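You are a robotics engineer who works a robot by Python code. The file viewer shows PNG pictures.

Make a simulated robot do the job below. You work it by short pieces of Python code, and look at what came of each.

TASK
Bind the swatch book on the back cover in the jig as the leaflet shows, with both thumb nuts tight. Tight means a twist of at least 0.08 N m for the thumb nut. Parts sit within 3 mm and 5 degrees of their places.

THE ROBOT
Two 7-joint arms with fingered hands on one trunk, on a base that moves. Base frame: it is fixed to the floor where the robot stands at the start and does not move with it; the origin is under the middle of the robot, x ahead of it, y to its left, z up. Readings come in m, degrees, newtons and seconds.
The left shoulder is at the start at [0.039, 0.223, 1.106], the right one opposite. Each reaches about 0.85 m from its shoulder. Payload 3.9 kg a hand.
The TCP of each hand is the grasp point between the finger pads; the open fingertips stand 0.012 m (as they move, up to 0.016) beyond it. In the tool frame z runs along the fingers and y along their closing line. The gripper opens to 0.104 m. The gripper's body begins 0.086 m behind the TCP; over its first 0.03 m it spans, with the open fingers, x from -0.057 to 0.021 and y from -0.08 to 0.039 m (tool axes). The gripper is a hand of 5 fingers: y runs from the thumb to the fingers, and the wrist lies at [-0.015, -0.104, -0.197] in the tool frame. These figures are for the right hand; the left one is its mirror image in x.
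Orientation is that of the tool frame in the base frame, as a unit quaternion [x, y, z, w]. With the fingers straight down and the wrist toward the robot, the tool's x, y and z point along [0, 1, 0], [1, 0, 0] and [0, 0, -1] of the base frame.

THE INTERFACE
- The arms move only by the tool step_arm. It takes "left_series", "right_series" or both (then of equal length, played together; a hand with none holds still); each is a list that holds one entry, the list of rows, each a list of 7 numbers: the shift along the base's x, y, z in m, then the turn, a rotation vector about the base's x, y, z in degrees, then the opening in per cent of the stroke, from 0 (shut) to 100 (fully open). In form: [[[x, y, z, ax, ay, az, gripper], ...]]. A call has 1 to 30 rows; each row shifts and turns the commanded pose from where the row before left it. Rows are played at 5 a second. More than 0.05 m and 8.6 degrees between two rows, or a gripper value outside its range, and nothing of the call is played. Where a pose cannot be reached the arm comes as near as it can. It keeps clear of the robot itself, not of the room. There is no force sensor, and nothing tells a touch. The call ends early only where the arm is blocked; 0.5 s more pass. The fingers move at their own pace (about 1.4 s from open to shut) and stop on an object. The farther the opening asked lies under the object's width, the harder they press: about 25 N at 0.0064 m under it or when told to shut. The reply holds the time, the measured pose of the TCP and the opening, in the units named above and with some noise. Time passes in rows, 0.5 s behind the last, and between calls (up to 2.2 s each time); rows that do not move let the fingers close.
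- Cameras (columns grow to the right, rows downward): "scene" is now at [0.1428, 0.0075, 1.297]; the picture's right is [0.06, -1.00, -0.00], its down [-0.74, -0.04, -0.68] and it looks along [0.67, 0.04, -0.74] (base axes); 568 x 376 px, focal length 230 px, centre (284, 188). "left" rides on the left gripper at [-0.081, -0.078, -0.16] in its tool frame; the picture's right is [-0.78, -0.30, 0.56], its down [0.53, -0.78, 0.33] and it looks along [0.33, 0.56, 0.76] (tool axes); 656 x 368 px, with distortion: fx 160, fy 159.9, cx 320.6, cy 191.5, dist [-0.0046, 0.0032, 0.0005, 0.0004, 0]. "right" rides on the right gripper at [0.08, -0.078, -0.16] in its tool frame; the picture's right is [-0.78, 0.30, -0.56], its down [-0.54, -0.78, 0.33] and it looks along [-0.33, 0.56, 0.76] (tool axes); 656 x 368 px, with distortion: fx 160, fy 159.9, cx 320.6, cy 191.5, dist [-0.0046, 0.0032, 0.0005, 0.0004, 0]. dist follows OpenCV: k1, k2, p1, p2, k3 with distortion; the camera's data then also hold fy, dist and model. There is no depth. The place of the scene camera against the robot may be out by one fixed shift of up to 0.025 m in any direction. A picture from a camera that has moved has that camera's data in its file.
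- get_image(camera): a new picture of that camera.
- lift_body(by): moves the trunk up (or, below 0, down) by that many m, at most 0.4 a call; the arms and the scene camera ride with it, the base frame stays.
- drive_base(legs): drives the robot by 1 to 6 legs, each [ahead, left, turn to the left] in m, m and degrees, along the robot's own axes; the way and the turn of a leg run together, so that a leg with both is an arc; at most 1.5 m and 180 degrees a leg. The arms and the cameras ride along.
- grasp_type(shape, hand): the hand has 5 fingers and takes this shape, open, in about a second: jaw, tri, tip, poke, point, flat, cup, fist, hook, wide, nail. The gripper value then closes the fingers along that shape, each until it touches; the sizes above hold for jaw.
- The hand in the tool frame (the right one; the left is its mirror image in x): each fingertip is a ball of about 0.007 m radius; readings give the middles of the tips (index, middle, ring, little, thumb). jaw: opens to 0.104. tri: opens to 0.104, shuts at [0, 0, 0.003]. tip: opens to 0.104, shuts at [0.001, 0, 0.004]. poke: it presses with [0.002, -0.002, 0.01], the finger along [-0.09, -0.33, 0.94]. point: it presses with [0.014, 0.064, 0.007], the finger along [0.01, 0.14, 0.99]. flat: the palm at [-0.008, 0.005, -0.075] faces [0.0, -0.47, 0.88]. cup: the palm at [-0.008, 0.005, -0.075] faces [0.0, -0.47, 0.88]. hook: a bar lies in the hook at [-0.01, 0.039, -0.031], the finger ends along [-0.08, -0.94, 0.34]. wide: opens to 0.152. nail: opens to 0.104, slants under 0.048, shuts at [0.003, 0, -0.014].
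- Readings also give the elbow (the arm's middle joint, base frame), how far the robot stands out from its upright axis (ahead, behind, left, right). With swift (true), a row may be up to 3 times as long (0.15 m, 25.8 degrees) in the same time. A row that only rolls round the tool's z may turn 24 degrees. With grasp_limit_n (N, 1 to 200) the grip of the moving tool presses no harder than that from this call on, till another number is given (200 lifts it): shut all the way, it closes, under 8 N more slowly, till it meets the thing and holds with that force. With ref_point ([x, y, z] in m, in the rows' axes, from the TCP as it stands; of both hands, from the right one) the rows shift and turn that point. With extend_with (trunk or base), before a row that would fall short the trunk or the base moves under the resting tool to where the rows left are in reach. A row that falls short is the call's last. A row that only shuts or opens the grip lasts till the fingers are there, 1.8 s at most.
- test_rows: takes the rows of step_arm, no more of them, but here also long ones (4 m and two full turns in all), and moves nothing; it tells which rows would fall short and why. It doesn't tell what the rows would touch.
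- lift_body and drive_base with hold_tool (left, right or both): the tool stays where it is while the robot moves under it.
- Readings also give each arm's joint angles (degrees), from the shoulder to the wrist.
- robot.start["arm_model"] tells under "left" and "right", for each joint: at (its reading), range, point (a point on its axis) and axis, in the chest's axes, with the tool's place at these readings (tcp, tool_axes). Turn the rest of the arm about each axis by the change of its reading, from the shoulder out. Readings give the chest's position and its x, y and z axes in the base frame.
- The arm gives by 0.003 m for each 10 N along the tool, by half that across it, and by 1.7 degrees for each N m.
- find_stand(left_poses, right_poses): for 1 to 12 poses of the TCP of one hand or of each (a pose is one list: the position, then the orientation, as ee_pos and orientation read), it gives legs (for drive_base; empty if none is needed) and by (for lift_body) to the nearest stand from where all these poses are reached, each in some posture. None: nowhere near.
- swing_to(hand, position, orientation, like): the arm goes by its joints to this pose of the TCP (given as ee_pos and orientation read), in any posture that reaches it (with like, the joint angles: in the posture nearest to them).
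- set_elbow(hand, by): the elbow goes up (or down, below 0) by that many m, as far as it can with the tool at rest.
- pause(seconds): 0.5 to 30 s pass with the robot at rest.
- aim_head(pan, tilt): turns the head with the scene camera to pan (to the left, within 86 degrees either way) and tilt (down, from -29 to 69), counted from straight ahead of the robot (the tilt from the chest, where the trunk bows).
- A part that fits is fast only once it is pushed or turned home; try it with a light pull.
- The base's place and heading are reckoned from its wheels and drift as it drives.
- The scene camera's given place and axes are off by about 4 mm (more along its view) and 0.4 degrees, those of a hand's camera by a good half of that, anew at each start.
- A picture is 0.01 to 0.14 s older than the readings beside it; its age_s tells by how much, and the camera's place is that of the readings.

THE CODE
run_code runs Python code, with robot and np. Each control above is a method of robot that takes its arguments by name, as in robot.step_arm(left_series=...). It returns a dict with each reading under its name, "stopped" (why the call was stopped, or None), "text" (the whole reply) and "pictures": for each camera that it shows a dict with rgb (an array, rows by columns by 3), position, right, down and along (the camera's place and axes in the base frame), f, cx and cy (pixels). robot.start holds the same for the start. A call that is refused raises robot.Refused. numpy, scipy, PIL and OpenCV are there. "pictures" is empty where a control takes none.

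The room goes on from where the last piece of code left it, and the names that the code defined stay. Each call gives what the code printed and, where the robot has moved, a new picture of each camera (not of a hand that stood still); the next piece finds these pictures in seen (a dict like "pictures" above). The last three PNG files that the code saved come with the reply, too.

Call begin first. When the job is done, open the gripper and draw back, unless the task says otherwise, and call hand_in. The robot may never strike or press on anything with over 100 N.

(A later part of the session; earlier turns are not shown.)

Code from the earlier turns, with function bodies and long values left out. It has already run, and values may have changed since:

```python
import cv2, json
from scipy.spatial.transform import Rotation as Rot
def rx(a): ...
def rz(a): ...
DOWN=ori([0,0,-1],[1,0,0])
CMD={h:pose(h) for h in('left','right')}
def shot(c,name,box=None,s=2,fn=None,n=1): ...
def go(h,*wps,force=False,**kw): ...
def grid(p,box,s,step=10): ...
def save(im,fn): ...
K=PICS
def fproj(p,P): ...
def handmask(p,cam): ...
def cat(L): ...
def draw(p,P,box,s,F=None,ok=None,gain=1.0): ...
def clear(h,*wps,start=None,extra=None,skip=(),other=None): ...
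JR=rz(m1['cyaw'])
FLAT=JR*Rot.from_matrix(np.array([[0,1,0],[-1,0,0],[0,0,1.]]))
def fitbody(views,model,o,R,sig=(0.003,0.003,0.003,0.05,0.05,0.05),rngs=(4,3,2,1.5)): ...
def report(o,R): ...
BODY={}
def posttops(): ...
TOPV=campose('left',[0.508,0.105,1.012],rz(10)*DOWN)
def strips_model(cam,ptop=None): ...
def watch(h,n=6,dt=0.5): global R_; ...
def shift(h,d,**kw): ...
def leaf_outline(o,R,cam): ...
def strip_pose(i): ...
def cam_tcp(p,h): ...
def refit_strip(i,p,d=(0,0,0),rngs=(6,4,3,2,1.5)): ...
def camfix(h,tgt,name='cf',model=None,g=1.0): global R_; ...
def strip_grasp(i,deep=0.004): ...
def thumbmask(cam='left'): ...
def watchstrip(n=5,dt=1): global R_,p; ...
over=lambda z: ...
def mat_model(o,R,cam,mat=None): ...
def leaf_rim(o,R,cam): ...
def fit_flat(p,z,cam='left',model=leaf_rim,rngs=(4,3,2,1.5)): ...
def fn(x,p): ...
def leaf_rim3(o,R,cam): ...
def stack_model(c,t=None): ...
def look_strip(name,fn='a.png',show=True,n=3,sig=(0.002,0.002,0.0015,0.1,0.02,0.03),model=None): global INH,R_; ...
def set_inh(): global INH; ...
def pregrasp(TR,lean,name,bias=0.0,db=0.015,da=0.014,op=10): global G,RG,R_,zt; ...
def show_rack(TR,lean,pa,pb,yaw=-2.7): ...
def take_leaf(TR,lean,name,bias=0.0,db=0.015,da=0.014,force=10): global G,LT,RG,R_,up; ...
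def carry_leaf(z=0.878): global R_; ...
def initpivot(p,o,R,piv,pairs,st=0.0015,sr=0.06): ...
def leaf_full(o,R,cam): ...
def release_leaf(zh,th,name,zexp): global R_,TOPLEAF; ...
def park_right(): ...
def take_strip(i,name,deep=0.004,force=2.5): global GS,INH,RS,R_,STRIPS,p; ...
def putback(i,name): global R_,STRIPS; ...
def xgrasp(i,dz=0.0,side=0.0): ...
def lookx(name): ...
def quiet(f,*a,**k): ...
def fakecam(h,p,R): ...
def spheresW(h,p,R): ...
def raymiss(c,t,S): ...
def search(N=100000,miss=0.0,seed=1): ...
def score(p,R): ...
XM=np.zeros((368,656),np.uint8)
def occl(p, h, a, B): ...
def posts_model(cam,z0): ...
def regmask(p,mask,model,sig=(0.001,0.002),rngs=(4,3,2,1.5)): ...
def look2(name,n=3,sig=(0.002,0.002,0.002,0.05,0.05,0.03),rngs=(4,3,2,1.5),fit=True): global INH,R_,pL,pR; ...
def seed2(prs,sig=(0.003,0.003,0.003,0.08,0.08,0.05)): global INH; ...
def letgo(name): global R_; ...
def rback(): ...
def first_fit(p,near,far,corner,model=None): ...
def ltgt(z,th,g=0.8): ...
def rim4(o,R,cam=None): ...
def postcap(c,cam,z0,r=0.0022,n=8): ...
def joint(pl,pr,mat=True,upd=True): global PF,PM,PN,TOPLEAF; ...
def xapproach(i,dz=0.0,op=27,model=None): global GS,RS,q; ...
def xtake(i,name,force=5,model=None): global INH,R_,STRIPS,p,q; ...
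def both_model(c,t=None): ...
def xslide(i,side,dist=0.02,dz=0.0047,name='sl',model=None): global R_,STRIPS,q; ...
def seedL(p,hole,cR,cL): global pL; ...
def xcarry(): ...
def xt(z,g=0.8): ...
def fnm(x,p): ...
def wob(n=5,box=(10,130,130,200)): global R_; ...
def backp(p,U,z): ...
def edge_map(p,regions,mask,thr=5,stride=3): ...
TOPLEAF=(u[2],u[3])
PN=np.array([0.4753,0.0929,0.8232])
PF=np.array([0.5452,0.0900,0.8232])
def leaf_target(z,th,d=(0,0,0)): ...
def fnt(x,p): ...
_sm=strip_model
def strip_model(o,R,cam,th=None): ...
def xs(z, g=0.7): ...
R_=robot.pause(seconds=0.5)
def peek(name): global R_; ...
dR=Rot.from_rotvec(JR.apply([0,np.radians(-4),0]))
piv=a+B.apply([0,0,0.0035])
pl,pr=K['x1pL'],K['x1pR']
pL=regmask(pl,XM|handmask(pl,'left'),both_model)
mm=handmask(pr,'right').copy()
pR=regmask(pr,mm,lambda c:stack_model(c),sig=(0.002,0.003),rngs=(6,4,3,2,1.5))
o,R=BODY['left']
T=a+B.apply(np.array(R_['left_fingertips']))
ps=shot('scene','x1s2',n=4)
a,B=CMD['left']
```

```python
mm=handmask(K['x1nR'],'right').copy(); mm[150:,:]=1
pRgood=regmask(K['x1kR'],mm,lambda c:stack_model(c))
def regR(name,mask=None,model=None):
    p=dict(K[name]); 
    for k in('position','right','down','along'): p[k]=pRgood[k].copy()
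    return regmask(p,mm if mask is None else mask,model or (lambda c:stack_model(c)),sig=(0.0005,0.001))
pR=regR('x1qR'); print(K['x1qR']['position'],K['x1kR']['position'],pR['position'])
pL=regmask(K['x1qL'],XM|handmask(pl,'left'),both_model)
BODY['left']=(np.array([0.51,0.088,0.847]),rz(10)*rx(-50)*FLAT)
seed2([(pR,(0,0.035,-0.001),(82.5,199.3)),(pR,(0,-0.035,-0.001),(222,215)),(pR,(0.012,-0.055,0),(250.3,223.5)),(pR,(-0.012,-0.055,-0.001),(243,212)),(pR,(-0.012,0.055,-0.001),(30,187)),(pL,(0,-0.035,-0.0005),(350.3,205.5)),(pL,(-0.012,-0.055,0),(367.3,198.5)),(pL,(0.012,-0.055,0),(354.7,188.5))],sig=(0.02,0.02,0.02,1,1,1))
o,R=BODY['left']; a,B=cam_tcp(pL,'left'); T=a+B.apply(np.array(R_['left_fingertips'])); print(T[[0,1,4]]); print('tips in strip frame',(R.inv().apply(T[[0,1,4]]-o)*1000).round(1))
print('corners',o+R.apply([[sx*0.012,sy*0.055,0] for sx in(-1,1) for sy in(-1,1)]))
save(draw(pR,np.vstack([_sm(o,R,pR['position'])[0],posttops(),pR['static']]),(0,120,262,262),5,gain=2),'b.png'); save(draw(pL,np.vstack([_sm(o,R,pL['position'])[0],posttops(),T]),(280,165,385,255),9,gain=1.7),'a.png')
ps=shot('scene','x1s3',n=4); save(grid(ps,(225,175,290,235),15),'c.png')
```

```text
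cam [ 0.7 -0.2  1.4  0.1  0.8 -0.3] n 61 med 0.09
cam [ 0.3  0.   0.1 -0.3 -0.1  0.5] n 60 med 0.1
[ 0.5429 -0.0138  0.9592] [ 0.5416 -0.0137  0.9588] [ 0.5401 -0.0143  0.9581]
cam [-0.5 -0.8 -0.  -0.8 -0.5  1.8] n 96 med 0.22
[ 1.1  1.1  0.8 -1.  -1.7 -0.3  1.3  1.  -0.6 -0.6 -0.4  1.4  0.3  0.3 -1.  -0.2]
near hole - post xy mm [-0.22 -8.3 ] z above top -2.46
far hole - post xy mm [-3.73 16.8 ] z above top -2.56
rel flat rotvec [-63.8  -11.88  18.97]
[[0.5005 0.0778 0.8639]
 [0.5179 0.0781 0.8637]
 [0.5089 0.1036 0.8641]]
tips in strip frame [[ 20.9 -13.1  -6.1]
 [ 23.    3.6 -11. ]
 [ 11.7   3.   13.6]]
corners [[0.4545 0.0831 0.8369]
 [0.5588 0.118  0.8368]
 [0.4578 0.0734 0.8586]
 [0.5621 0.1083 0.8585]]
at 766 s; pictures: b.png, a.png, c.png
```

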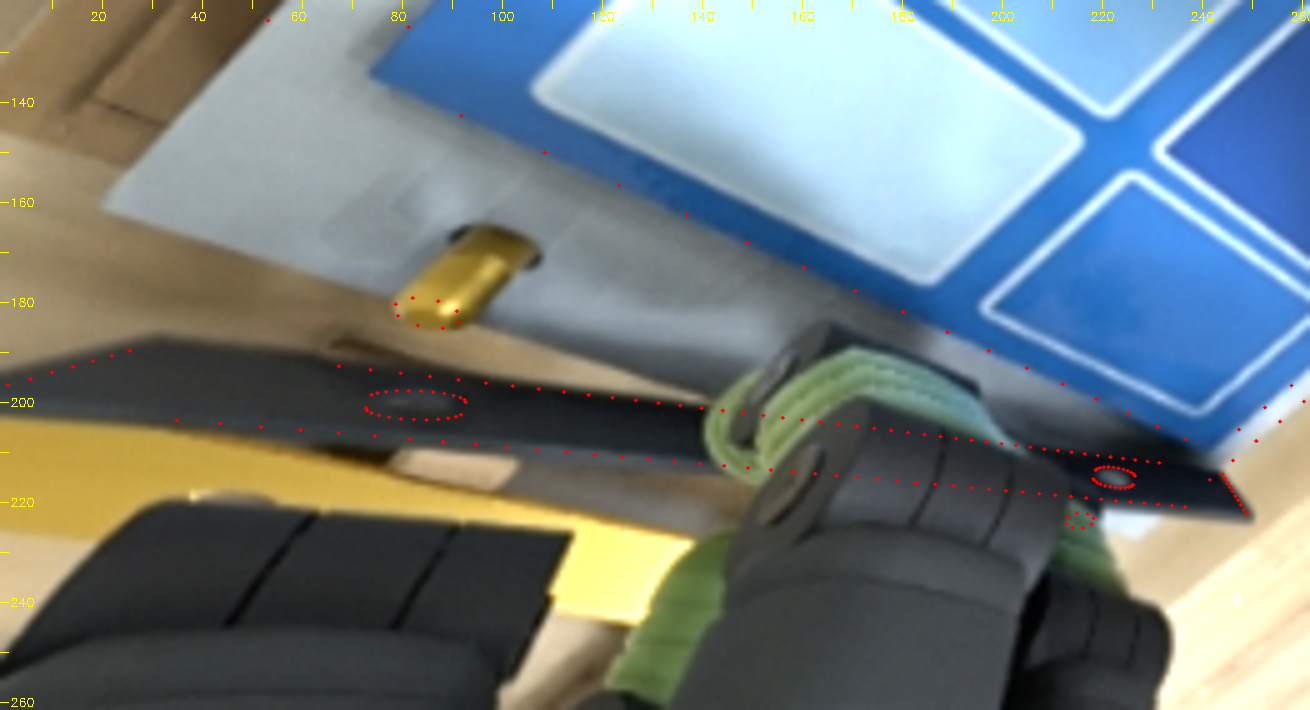

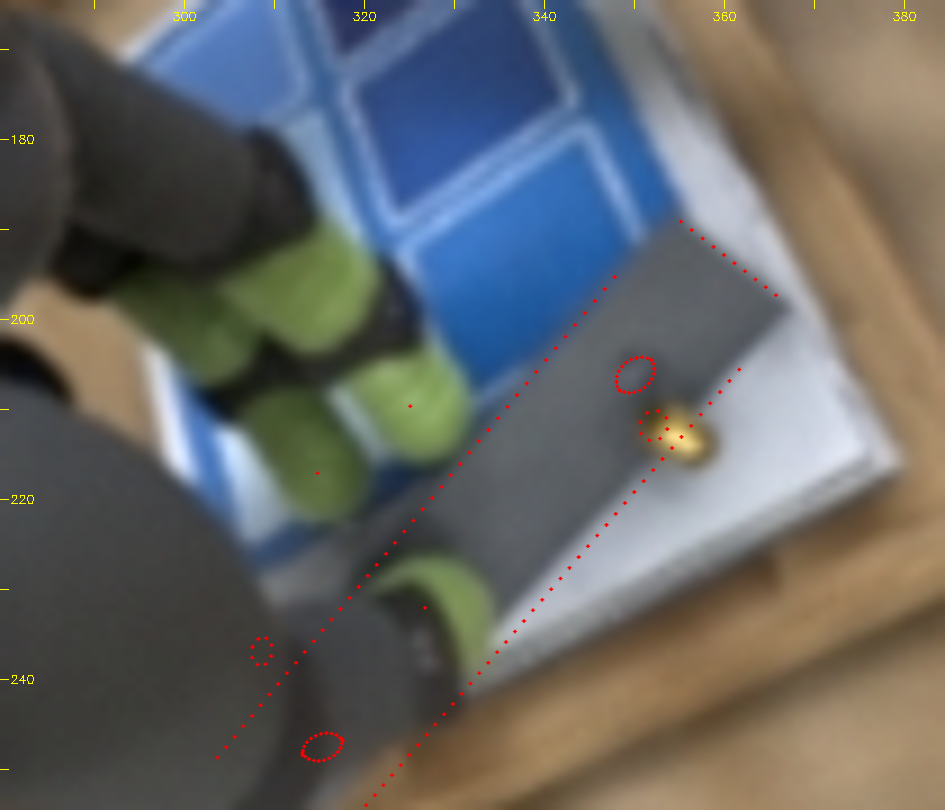

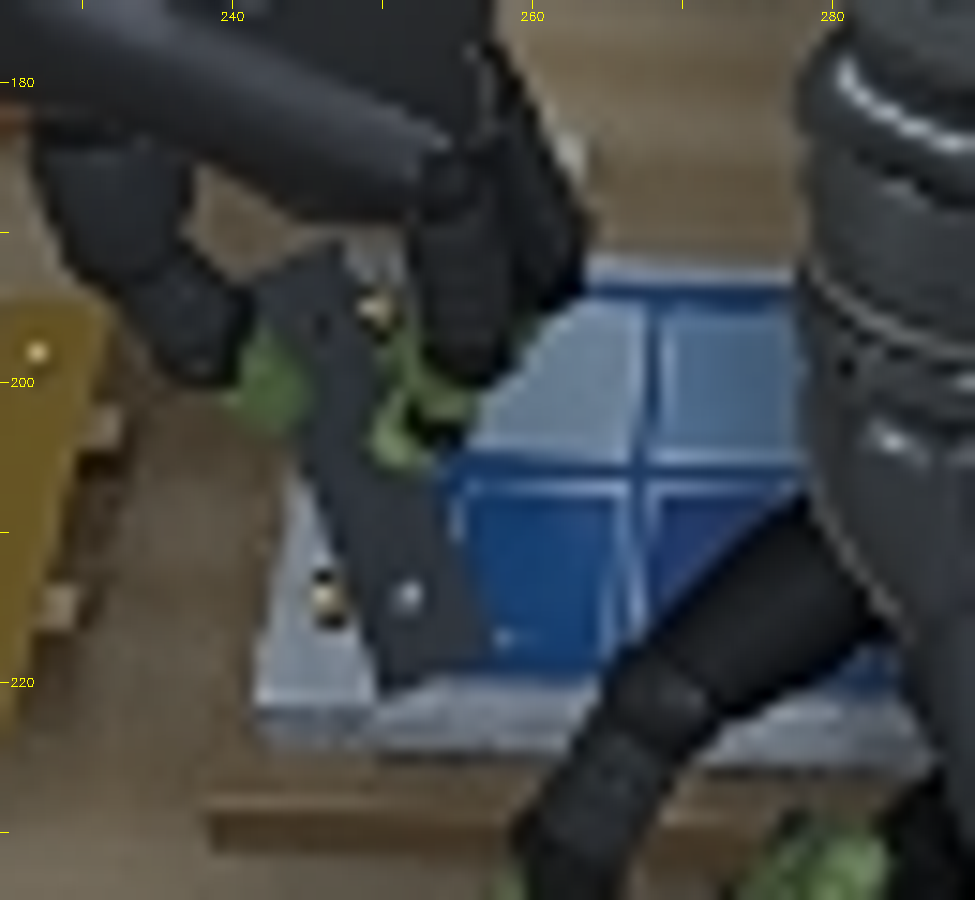

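```python
peek('x1r'); im0=draw(K['x1rR'],np.zeros((1,3)),(0,120,262,245),5,gain=1.8)
save(draw(K['x1rL'],np.zeros((1,3)),(280,165,385,255),9,gain=1.7),'a.png')
```

```text
[[0.5012 0.0798 0.8624]
 [0.5187 0.0801 0.8622]
 [0.5095 0.1055 0.8625]]
at 766 s; pictures: scene, b.png, a.png
```

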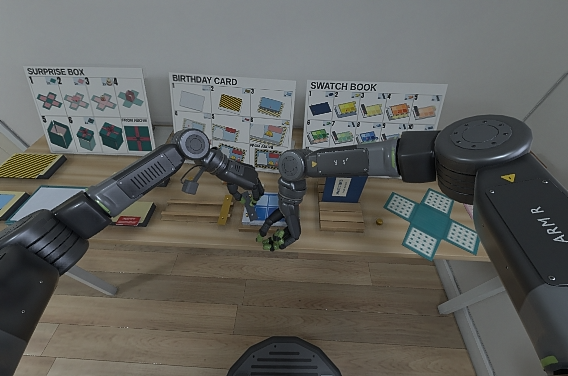

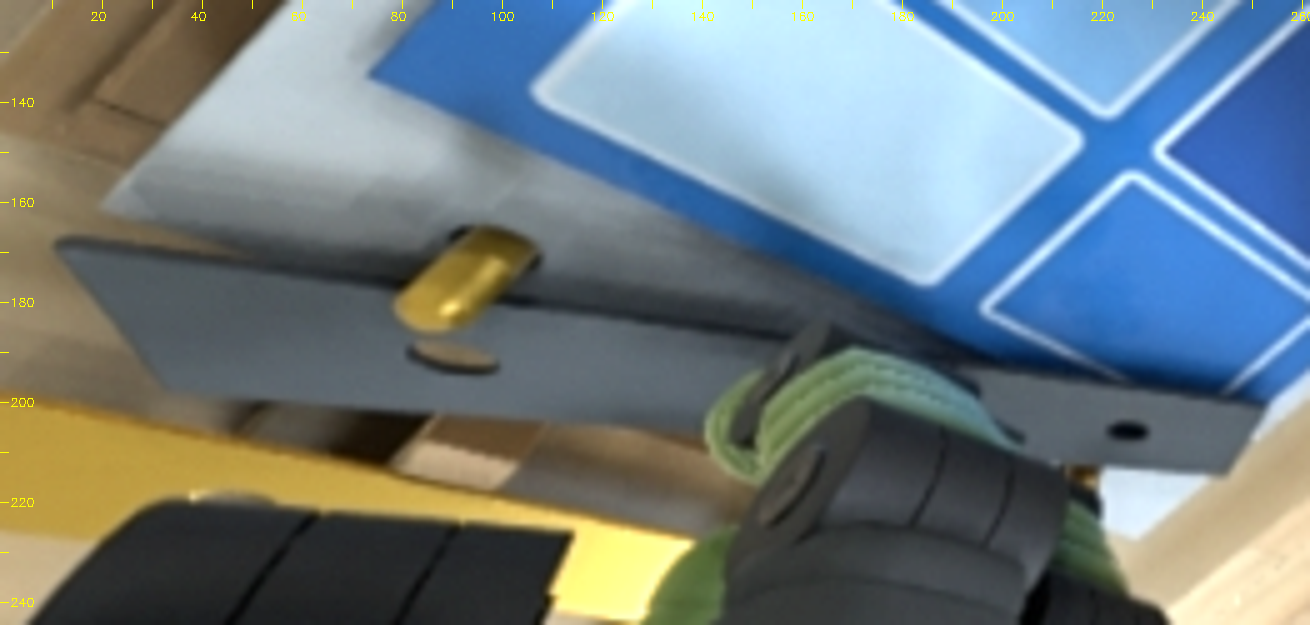

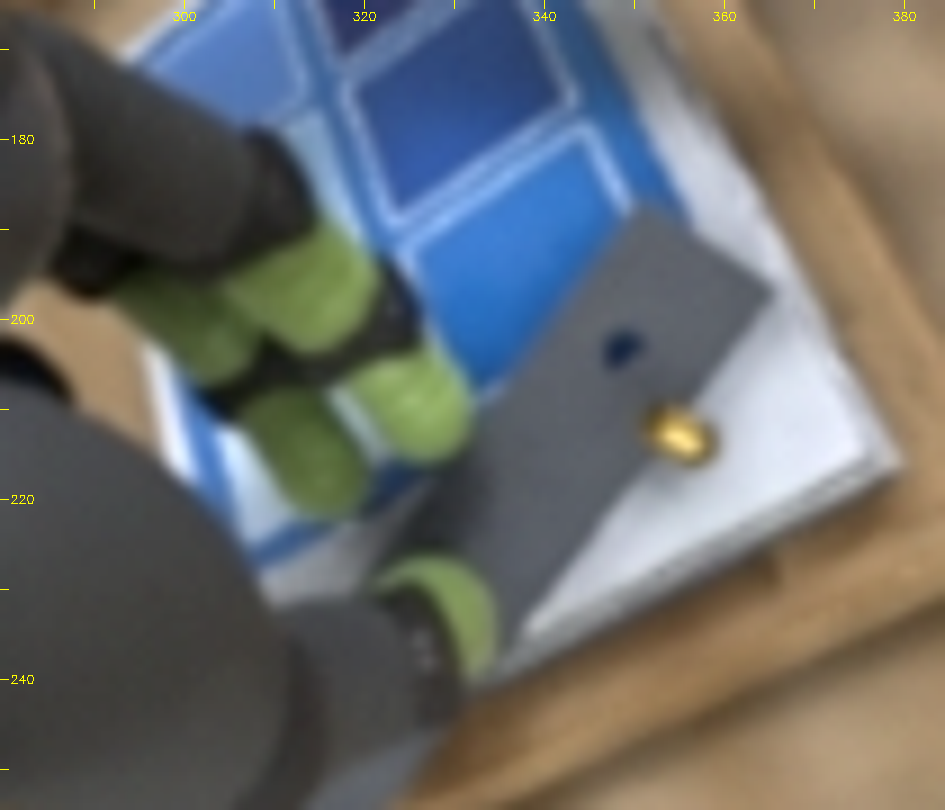

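```python
a,B=CMD['left']
w=[(a+[0,0,0.02],B),((0.55,0.17,0.89),rz(-30)*DOWN,12),TOPV]
print(quiet(clear,'left',*w,other=CMD['right'])['hand'])
go('left',*w,step=0.02,quiet=True); R_=robot.pause(seconds=0.8)
shot('left','fall_L',n=3); shot('right','fall_R',n=3)
pL=regmask(K['fall_L'],handmask(pl,'left'),lambda c:cat([strips_model(c),leaf_rim3(*TOPLEAF,c),mat_model(*TOPLEAF,c)])); pR=regR('fall_R')
save(draw(pL,posttops(),(370,130,656,368),4,gain=1.3),'a.png'); save(draw(pR,posttops(),(0,120,262,262),5,gain=1.6),'b.png')
```

```text
(0.03, 0, 2)
cam [-0.5  0.4  0.5  0.2 -1.6  2.3] n 102 med 0.18
cam [ 0.2  0.1  0.3 -0.6 -0.6  0.9] n 61 med 0.1
at 770 s; pictures: scene, left, a.png, b.png
```

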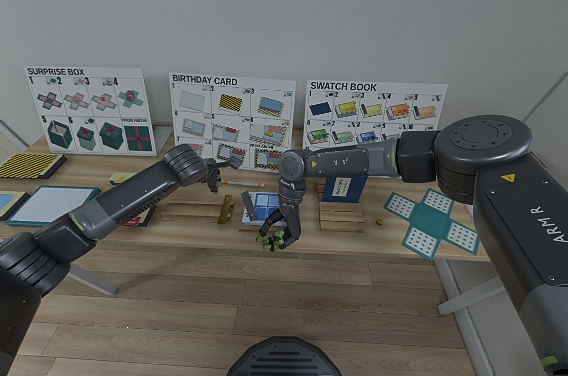

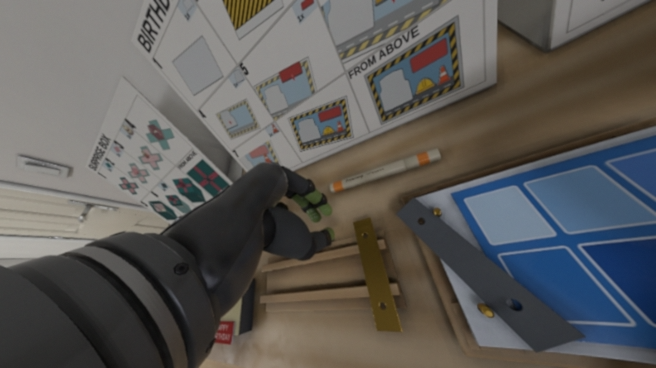

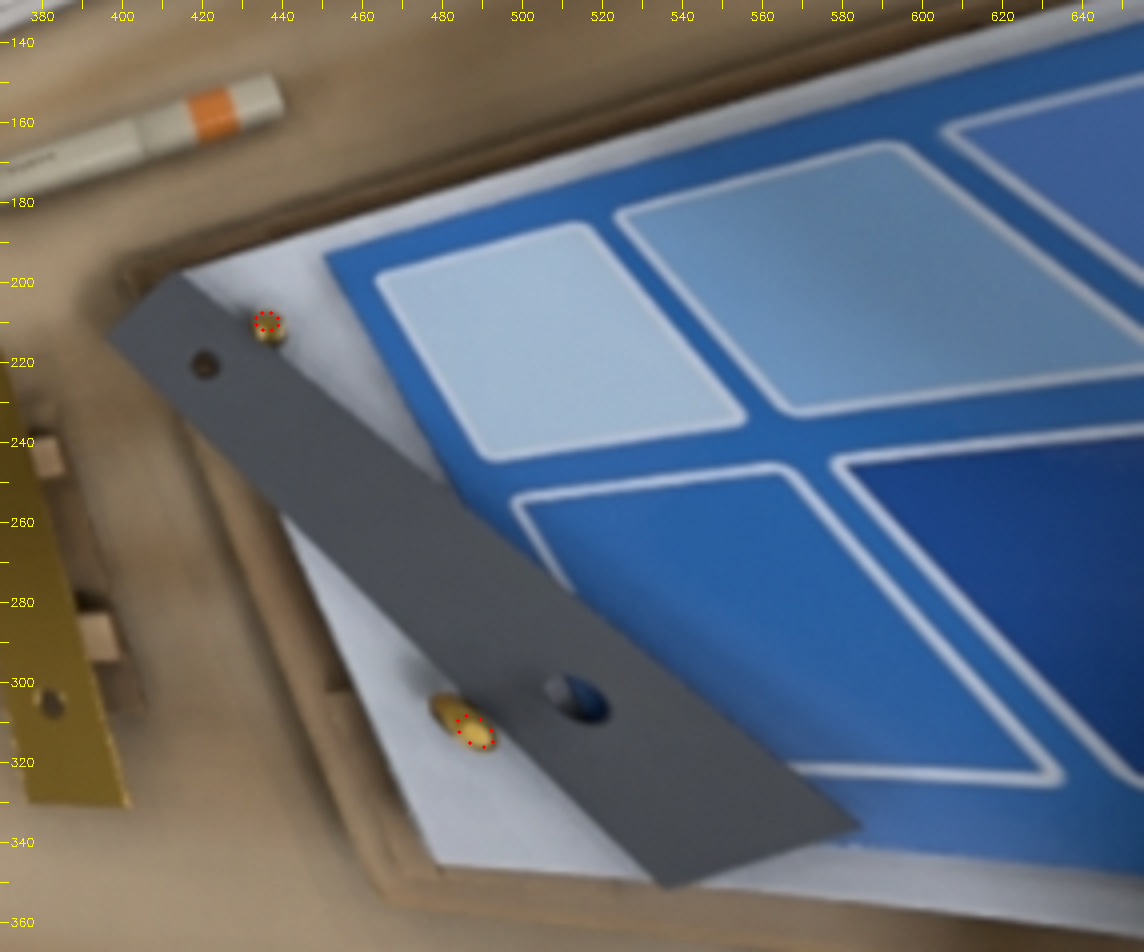

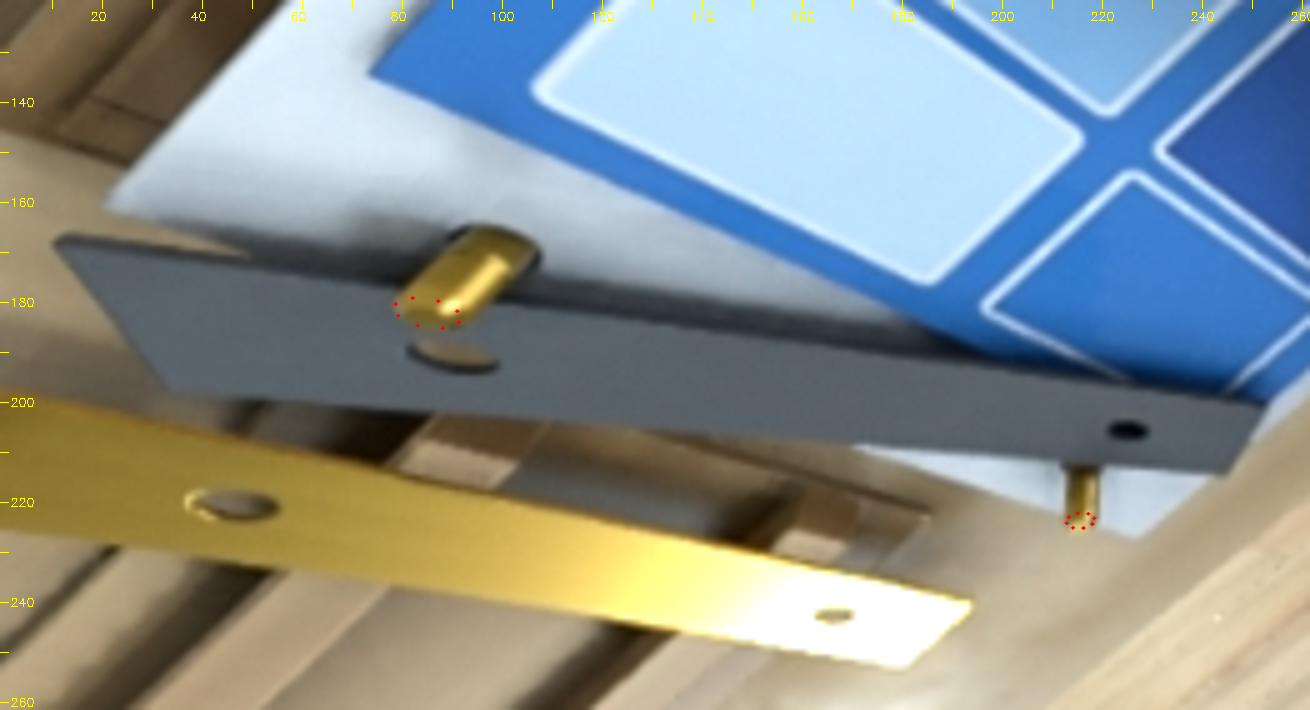

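```python
BODY['left']=(np.array([0.51,0.092,0.841]),rz(27)*FLAT)
seed2([(pR,(0,0.035,-0.0003),(90,190.7)),(pR,(0,-0.035,-0.0003),(225,205.6)),(pR,(0.012,-0.055,0),(252.5,201)),(pR,(-0.012,-0.055,0),(245.3,214.3)),(pR,(-0.012,0.055,0),(33,197.3)),(pR,(0.012,0.055,0),(10,168)),
       (pL,(0,-0.035,-0.0003),(513.7,304.2)),(pL,(0,0.035,-0.0003),(420.7,220.5)),(pL,(-0.012,-0.055,0),(535.5,352)),(pL,(0.012,-0.055,0),(585.5,336)),(pL,(-0.012,0.055,0),(395.5,213.5))],sig=(0.02,0.02,0.02,1,1,1))
o,R=fitbody([(pL,'left'),(pR,'right')],_sm,*BODY['left'],sig=(0.002,0.002,0.002,0.05,0.05,0.03),rngs=(3,2,1.5)); BODY['left']=(o,R); report(o,R); print(o)
print('corners',o+R.apply([[sx*0.012,sy*0.055,0] for sx in(-1,1) for sy in(-1,1)]))
print('posts in strip frame',R.inv().apply([np.r_[PN[:2],0.841]-o,np.r_[PF[:2],0.841]-o])*1000)
save(draw(pL,_sm(o,R,pL['position'])[0],(370,130,656,368),4,gain=1.3),'a.png'); save(draw(pR,_sm(o,R,pR['position'])[0],(0,120,262,262),5,gain=1.6),'b.png')
```

```text
[ 1.3 -0.7  0.  -1.2  2.1 -0.6 -0.   0.6  0.1  0.1 -1.5 -0.8 -1.3 -0.5 -0.3  0.8  0.1  1.1  0.1  0.7 -1.3  1.1]
near hole - post xy mm [  1.88 -14.95] z above top -8.02
far hole - post xy mm [-3.19 14.31] z above top -9.35
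rel flat rotvec [-12.27  -1.59  24.89]
body n 286 med 0.24 sd mm [0.04 0.03 0.05] deg [0.17 0.11 0.06]
near hole - post xy mm [  1.45 -15.06] z above top -6.93
far hole - post xy mm [-3.58 14.12] z above top -8.24
rel flat rotvec [-15.62  -2.34  24.78]
[0.5092 0.091  0.8426]
corners [[0.4538 0.081  0.8404]
 [0.5558 0.1223 0.8384]
 [0.4626 0.0596 0.8469]
 [0.5645 0.1009 0.8448]]
posts in strip frame [[-14.5527 -30.6521   1.8023]
 [ 13.6302  33.0336  -4.8517]]
at 770 s; pictures: a.png, b.png
```

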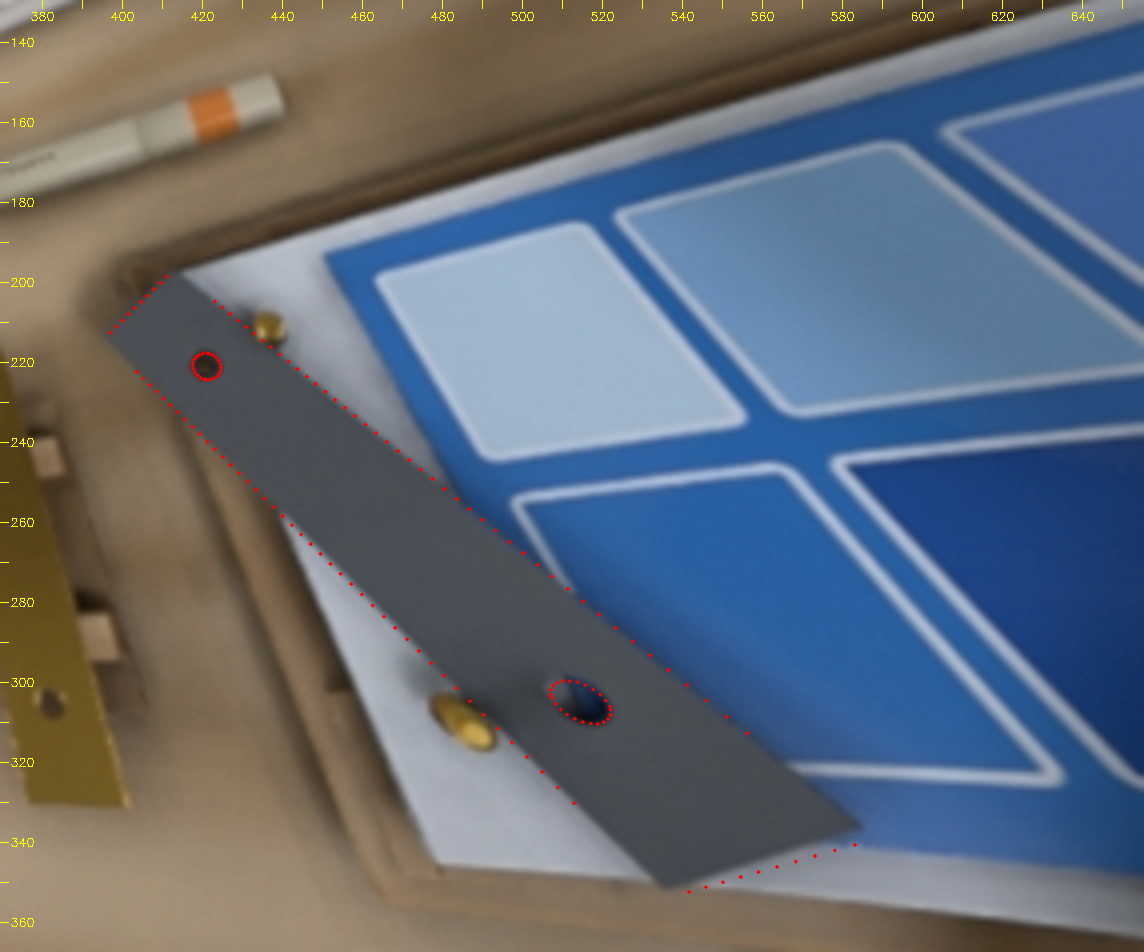

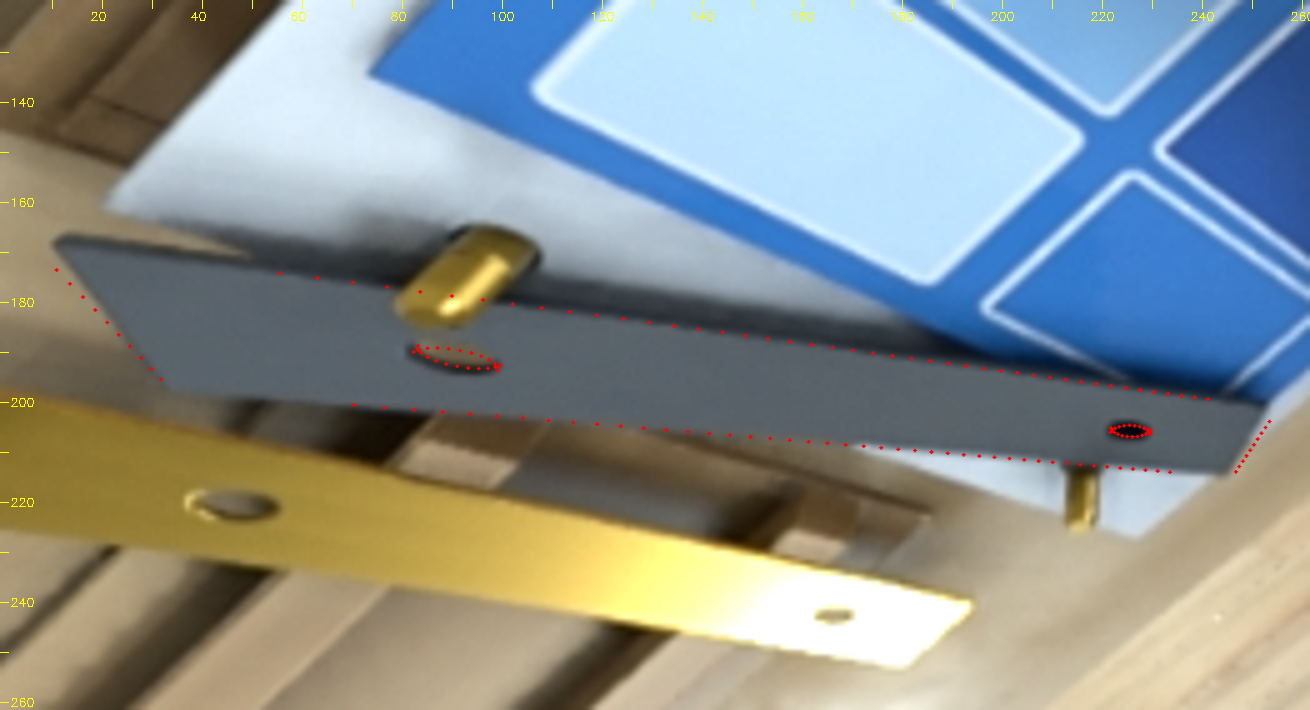

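```python
FO,FR=BODY['left']; FR=Rot.from_rotvec(FR.apply([0,1,0])*np.radians(1.2))*FR
M=FR.as_matrix(); RGf=Rot.from_matrix(np.stack([M[:,1],M[:,0],-M[:,2]],1)); nrm=M[:,2]
print(M.round(3)); GF=FO+M[:,1]*0.009+nrm*(0.0037+0.0003)
for nm,t in (('idx',(-0.0088,0.0215,0.0037)),('mid',(0.0088,0.0215,0.0037)),('th',(0,-0.0215,0.0033)),('th shut',(0,-0.018,0.0033))): print(nm,GF+RGf.apply(t))
def xfix(tgt,g=0.7,name='xf',hide=None):
    global R_,pL
    R_=robot.pause(seconds=0.8); shot('left',name,n=2); pl=K[name]; m=XM|handmask(pl,'left')
    if hide is not None: cv2.fillConvexPoly(m,cv2.convexHull(fproj(pl,hide[0]+hide[1].apply([[sx*0.015,sy*0.058,0] for sx in(-1,1) for sy in(-1,1)])).astype(np.int32)),1)
    pL=regmask(pl,m,both_model); a,B=cam_tcp(pL,'left'); print('cam tcp err',((a-tgt[0])*1000).round(1),(B*tgt[1].inv()).as_rotvec(degrees=True).round(1))
    CMD['left']=(tgt[0]+(a-tgt[0])*g,Rot.from_rotvec((B*tgt[1].inv()).as_rotvec()*g)*tgt[1])
    T=a+B.apply(np.array(R_['left_fingertips']))
    if hide is not None: print('tips in strip frame',(hide[1].inv().apply(T[[0,1,4]]-hide[0])*1000).round(1).tolist())
    return T
w=[(TOPV[0]+[0,0,0.03],TOPV[1],28),((0.52,0.13,0.895),rz(-55)*DOWN),(GF+nrm*0.035,RGf),(GF+nrm*0.016,RGf)]
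print(quiet(clear,'left',*w,other=CMD['right'])['hand'])
go('left',*w,step=0.02,grasp_limit_n=6); T=xfix((GF+nrm*0.016,RGf),0.8,hide=(FO,FR))
go('left',(GF+nrm*0.009,RGf),step=0.003,quiet=True); T=xfix((GF+nrm*0.009,RGf),0.7,hide=(FO,FR))
save(draw(pL,np.vstack([_sm(FO,FR,pL['position'])[0],T,pL['static']]),(280,150,400,270),8,gain=1.6),'a.png')
```

```text
[[ 0.368  0.927 -0.077]
 [-0.896  0.375  0.238]
 [ 0.249 -0.019  0.968]]
idx [0.5173 0.0719 0.8483]
mid [0.5336 0.0785 0.8479]
th [0.5096 0.1138 0.8378]
th shut [0.5109 0.1107 0.8386]
(0.05, 0, 8)
left [0.5159 0.1018 0.8594] y [ 0.367 -0.895  0.255] z [ 0.079 -0.243 -0.967] op 0.0277 tri [50.3, 41.6, -58.1, 87.1, 94.1, -48.1, -43.7]
   err mm [-0.1  2.7 -2.4] deg [-0.3 -0.1 -0. ]
cam [-1.   0.3  0.8 -2.6 -1.1  2.7] n 111 med 0.25
cam tcp err [-0.4  1.8 -0.5] [-0.1 -0.2  0.1]
tips in strip frame [[19.0, 0.5, 15.3], [20.4, 18.4, 15.8], [-23.7, 9.4, 17.1]]
cam [ 0.2  0.3  0.9 -2.1  0.8  3.3] n 107 med 0.2
cam tcp err [ 0.9 -0.  -0.1] [-0.  -0.1  0.1]
tips in strip frame [[21.1, 0.9, 8.2], [22.6, 18.8, 8.7], [-21.6, 9.9, 10.0]]
at 776 s; pictures: scene, left, a.png
```

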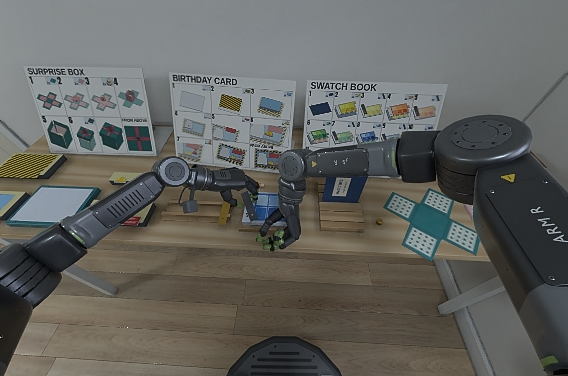

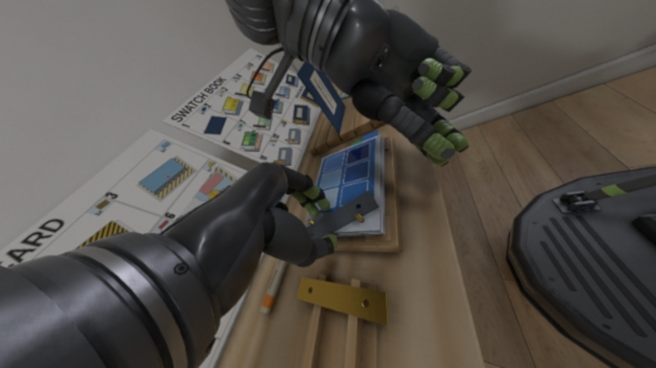

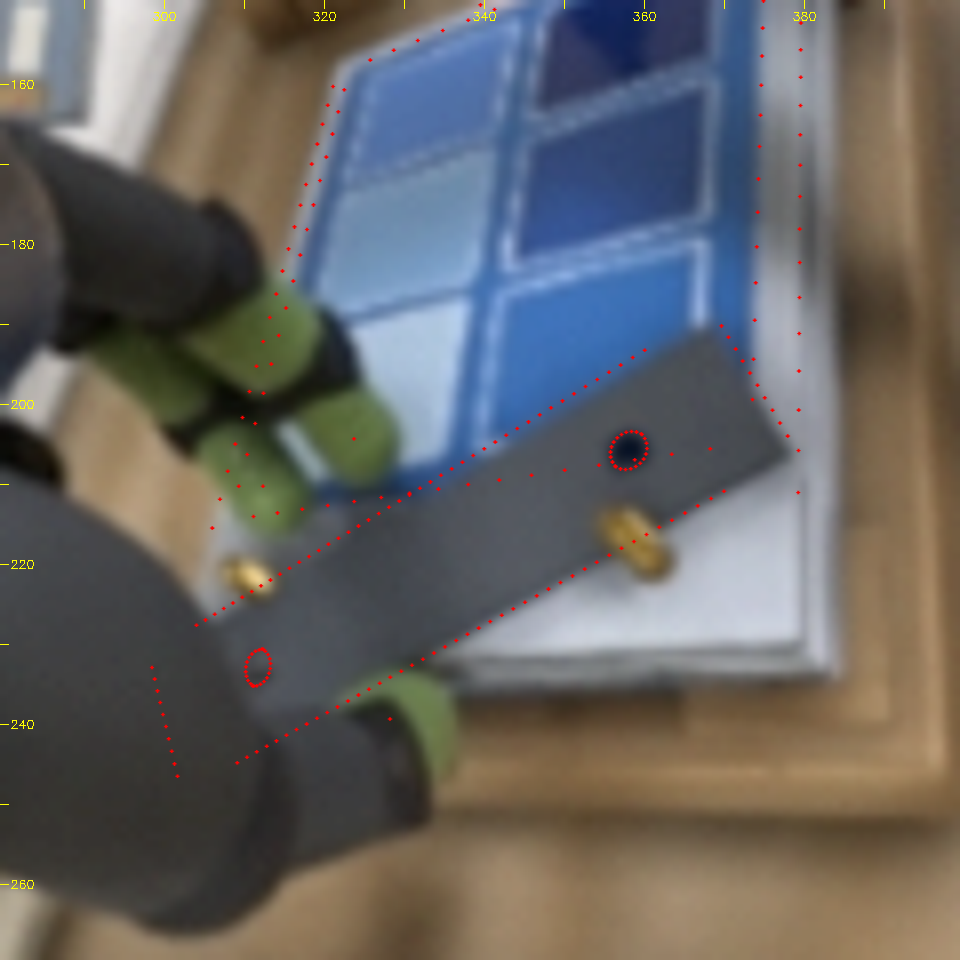

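```python
go('left',(GF,RGf),step=0.002,quiet=True); T=xfix((GF,RGf),0.5,hide=(FO,FR))
go('left',(GF,RGf,25),(None,None,22),(None,None,17),grasp_limit_n=6,quiet=True); watch('left',2)
T=xfix((GF,RGf),0.0,hide=(FO,FR),name='xf0'); p0=pL
a0,B0=cam_tcp(p0,'left'); INH=(B0.inv().apply(FO-a0),B0.inv()*FR); print(INH[0])
go('left',(GF+[0,0,0.005],RGf),step=0.001,quiet=True); watch('left',2); T=xfix((GF+[0,0,0.005],RGf),0.0,hide=(FO,FR),name='xf1'); a,B=cam_tcp(pL,'left')
save(np.hstack([draw(p0,_sm(FO,FR,p0['position'])[0],(285,170,395,270),7,gain=1.7),draw(pL,_sm(a+B.apply(INH[0]),B*INH[1],pL['position'])[0],(285,170,395,270),7,gain=1.7)]),'a.png')
```

```text
cam [-0.6  0.2  0.3 -2.7 -0.4  1.3] n 109 med 0.16
cam tcp err [ 0.5 -0.2 -0.6] [-0.1 -0.1 -0.4]
tips in strip frame [[21.0, 0.3, -1.2], [22.6, 18.2, -0.8], [-21.6, 9.6, 0.5]]
[ -8.9  13.6   4.    7.3  16.    3.9  -0.1 -14.5   2.8] 0.0161
[ -9.2  15.3   4.4   9.2  15.7   4.1   0.4 -16.1   2.1] 0.0179
cam [-0.3  0.3  2.  -2.9  0.3  3.6] n 111 med 0.2
cam tcp err [-0.5 -0.4  0.4] [ 0.  -0.1 -0.4]
tips in strip frame [[15.5, -1.0, -0.1], [16.0, 17.4, 0.2], [-14.1, 8.2, 0.8]]
[-0.0083 -0.0002  0.0043]
[ -8.8  16.    4.3   8.9  16.2   3.9   0.2 -16.8   2.8] 0.0188
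[ -8.8  16.    4.3   8.9  16.2   3.9   0.2 -16.8   2.8] 0.0188
cam [-0.3 -0.2  1.8 -2.3 -0.3  2.9] n 105 med 0.23
cam tcp err [-0.1  0.1 -0.1] [-0.  -0.2 -0.4]
tips in strip frame [[17.0, -0.0, 4.5], [17.3, 17.6, 4.9], [-15.7, 9.2, 5.9]]
at 785 s; pictures: scene, left, a.png
```

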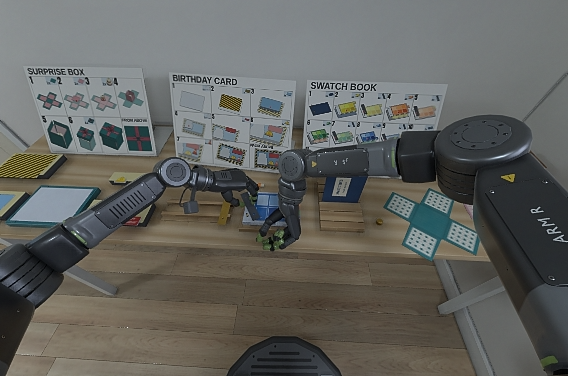

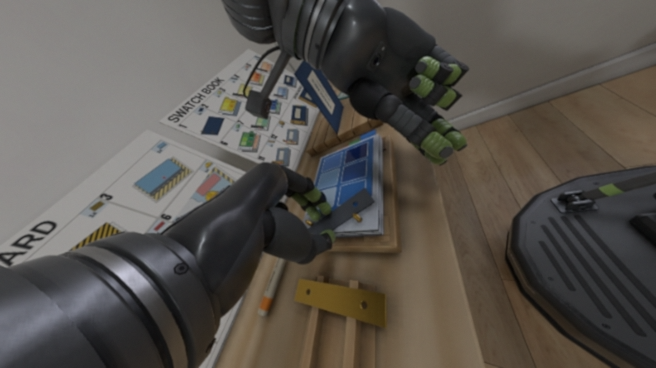

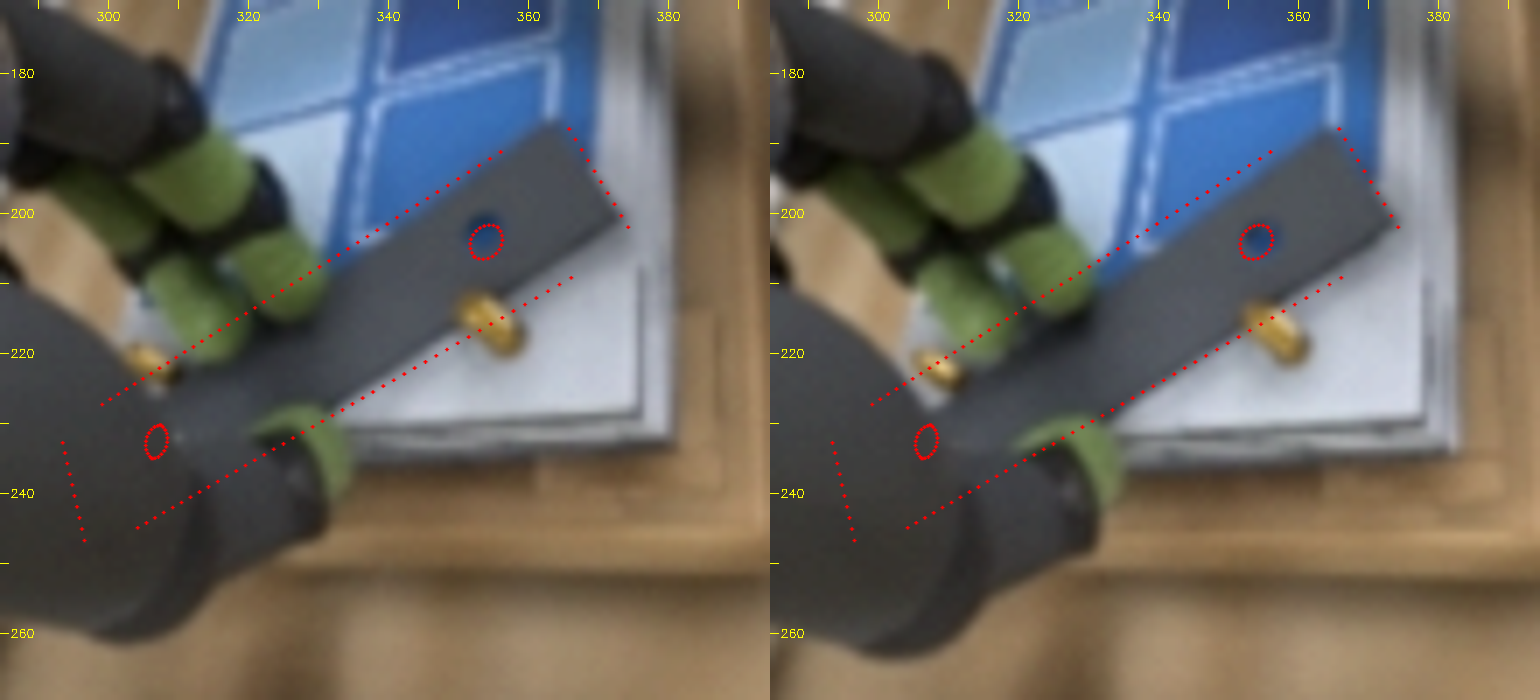

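```python
go('left',(GF+[0,0.004,0.028],RGf,10),step=0.006,quiet=True); R_=robot.pause(seconds=0.8)
shot('left','f2L',n=3); shot('right','f2R',n=3); pl=K['f2L']
m=XM|handmask(pl,'left'); cv2.fillConvexPoly(m,cv2.convexHull(fproj(pl,FO+FR.apply([[sx*0.017,sy*0.058,0] for sx in(-1,1) for sy in(-1,1)])).astype(np.int32)),1)
pL=regmask(pl,m,both_model); pR=regR('f2R'); a,B=cam_tcp(pL,'left'); mR=occl(pR,'left',a,B)|handmask(pR,'right')
o,R=np.array([0.5092,0.091,0.8405]),rz(24.8)*rx(-3)*FLAT
o,R=fitbody([(pL,XM),(pR,mR)],_sm,o,R,sig=(0.003,0.003,0.002,0.08,0.05,0.05),rngs=(6,4,3,2,1.5)); report(o,R); print(o); FO,FR=o,R
print('corners',o+R.apply([[sx*0.012,sy*0.055,0] for sx in(-1,1) for sy in(-1,1)]))
print('posts in strip frame',R.inv().apply([np.r_[PN[:2],0.841]-o,np.r_[PF[:2],0.841]-o])*1000)
save(draw(pL,_sm(o,R,pL['position'])[0],(290,160,410,280),8,gain=1.5),'a.png'); save(draw(pR,_sm(o,R,pR['position'])[0],(0,120,262,262),5,gain=1.6),'b.png')
```

```text
cam [-0.6 -0.2  0.1 -1.5 -1.2  2.8] n 109 med 0.21
cam [-0.7  0.7  0.5 -0.8 -0.5  0.3] n 60 med 0.11
body n 240 med 0.13 sd mm [0.05 0.06 0.06] deg [0.2  0.12 0.1 ]
near hole - post xy mm [  3.98 -18.85] z above top -8.67
far hole - post xy mm [-3.35 15.33] z above top -11.15
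rel flat rotvec [-3.43  1.22 29.35]
[0.5106 0.0897 0.8403]
corners [[0.456  0.0758 0.8416]
 [0.5543 0.125  0.8377]
 [0.4668 0.0544 0.8429]
 [0.5651 0.1036 0.839 ]]
posts in strip frame [[-18.635  -30.1103   0.6158]
 [ 15.2865  31.0746   1.0176]]
at 788 s; pictures: scene, left, a.png, b.png
```

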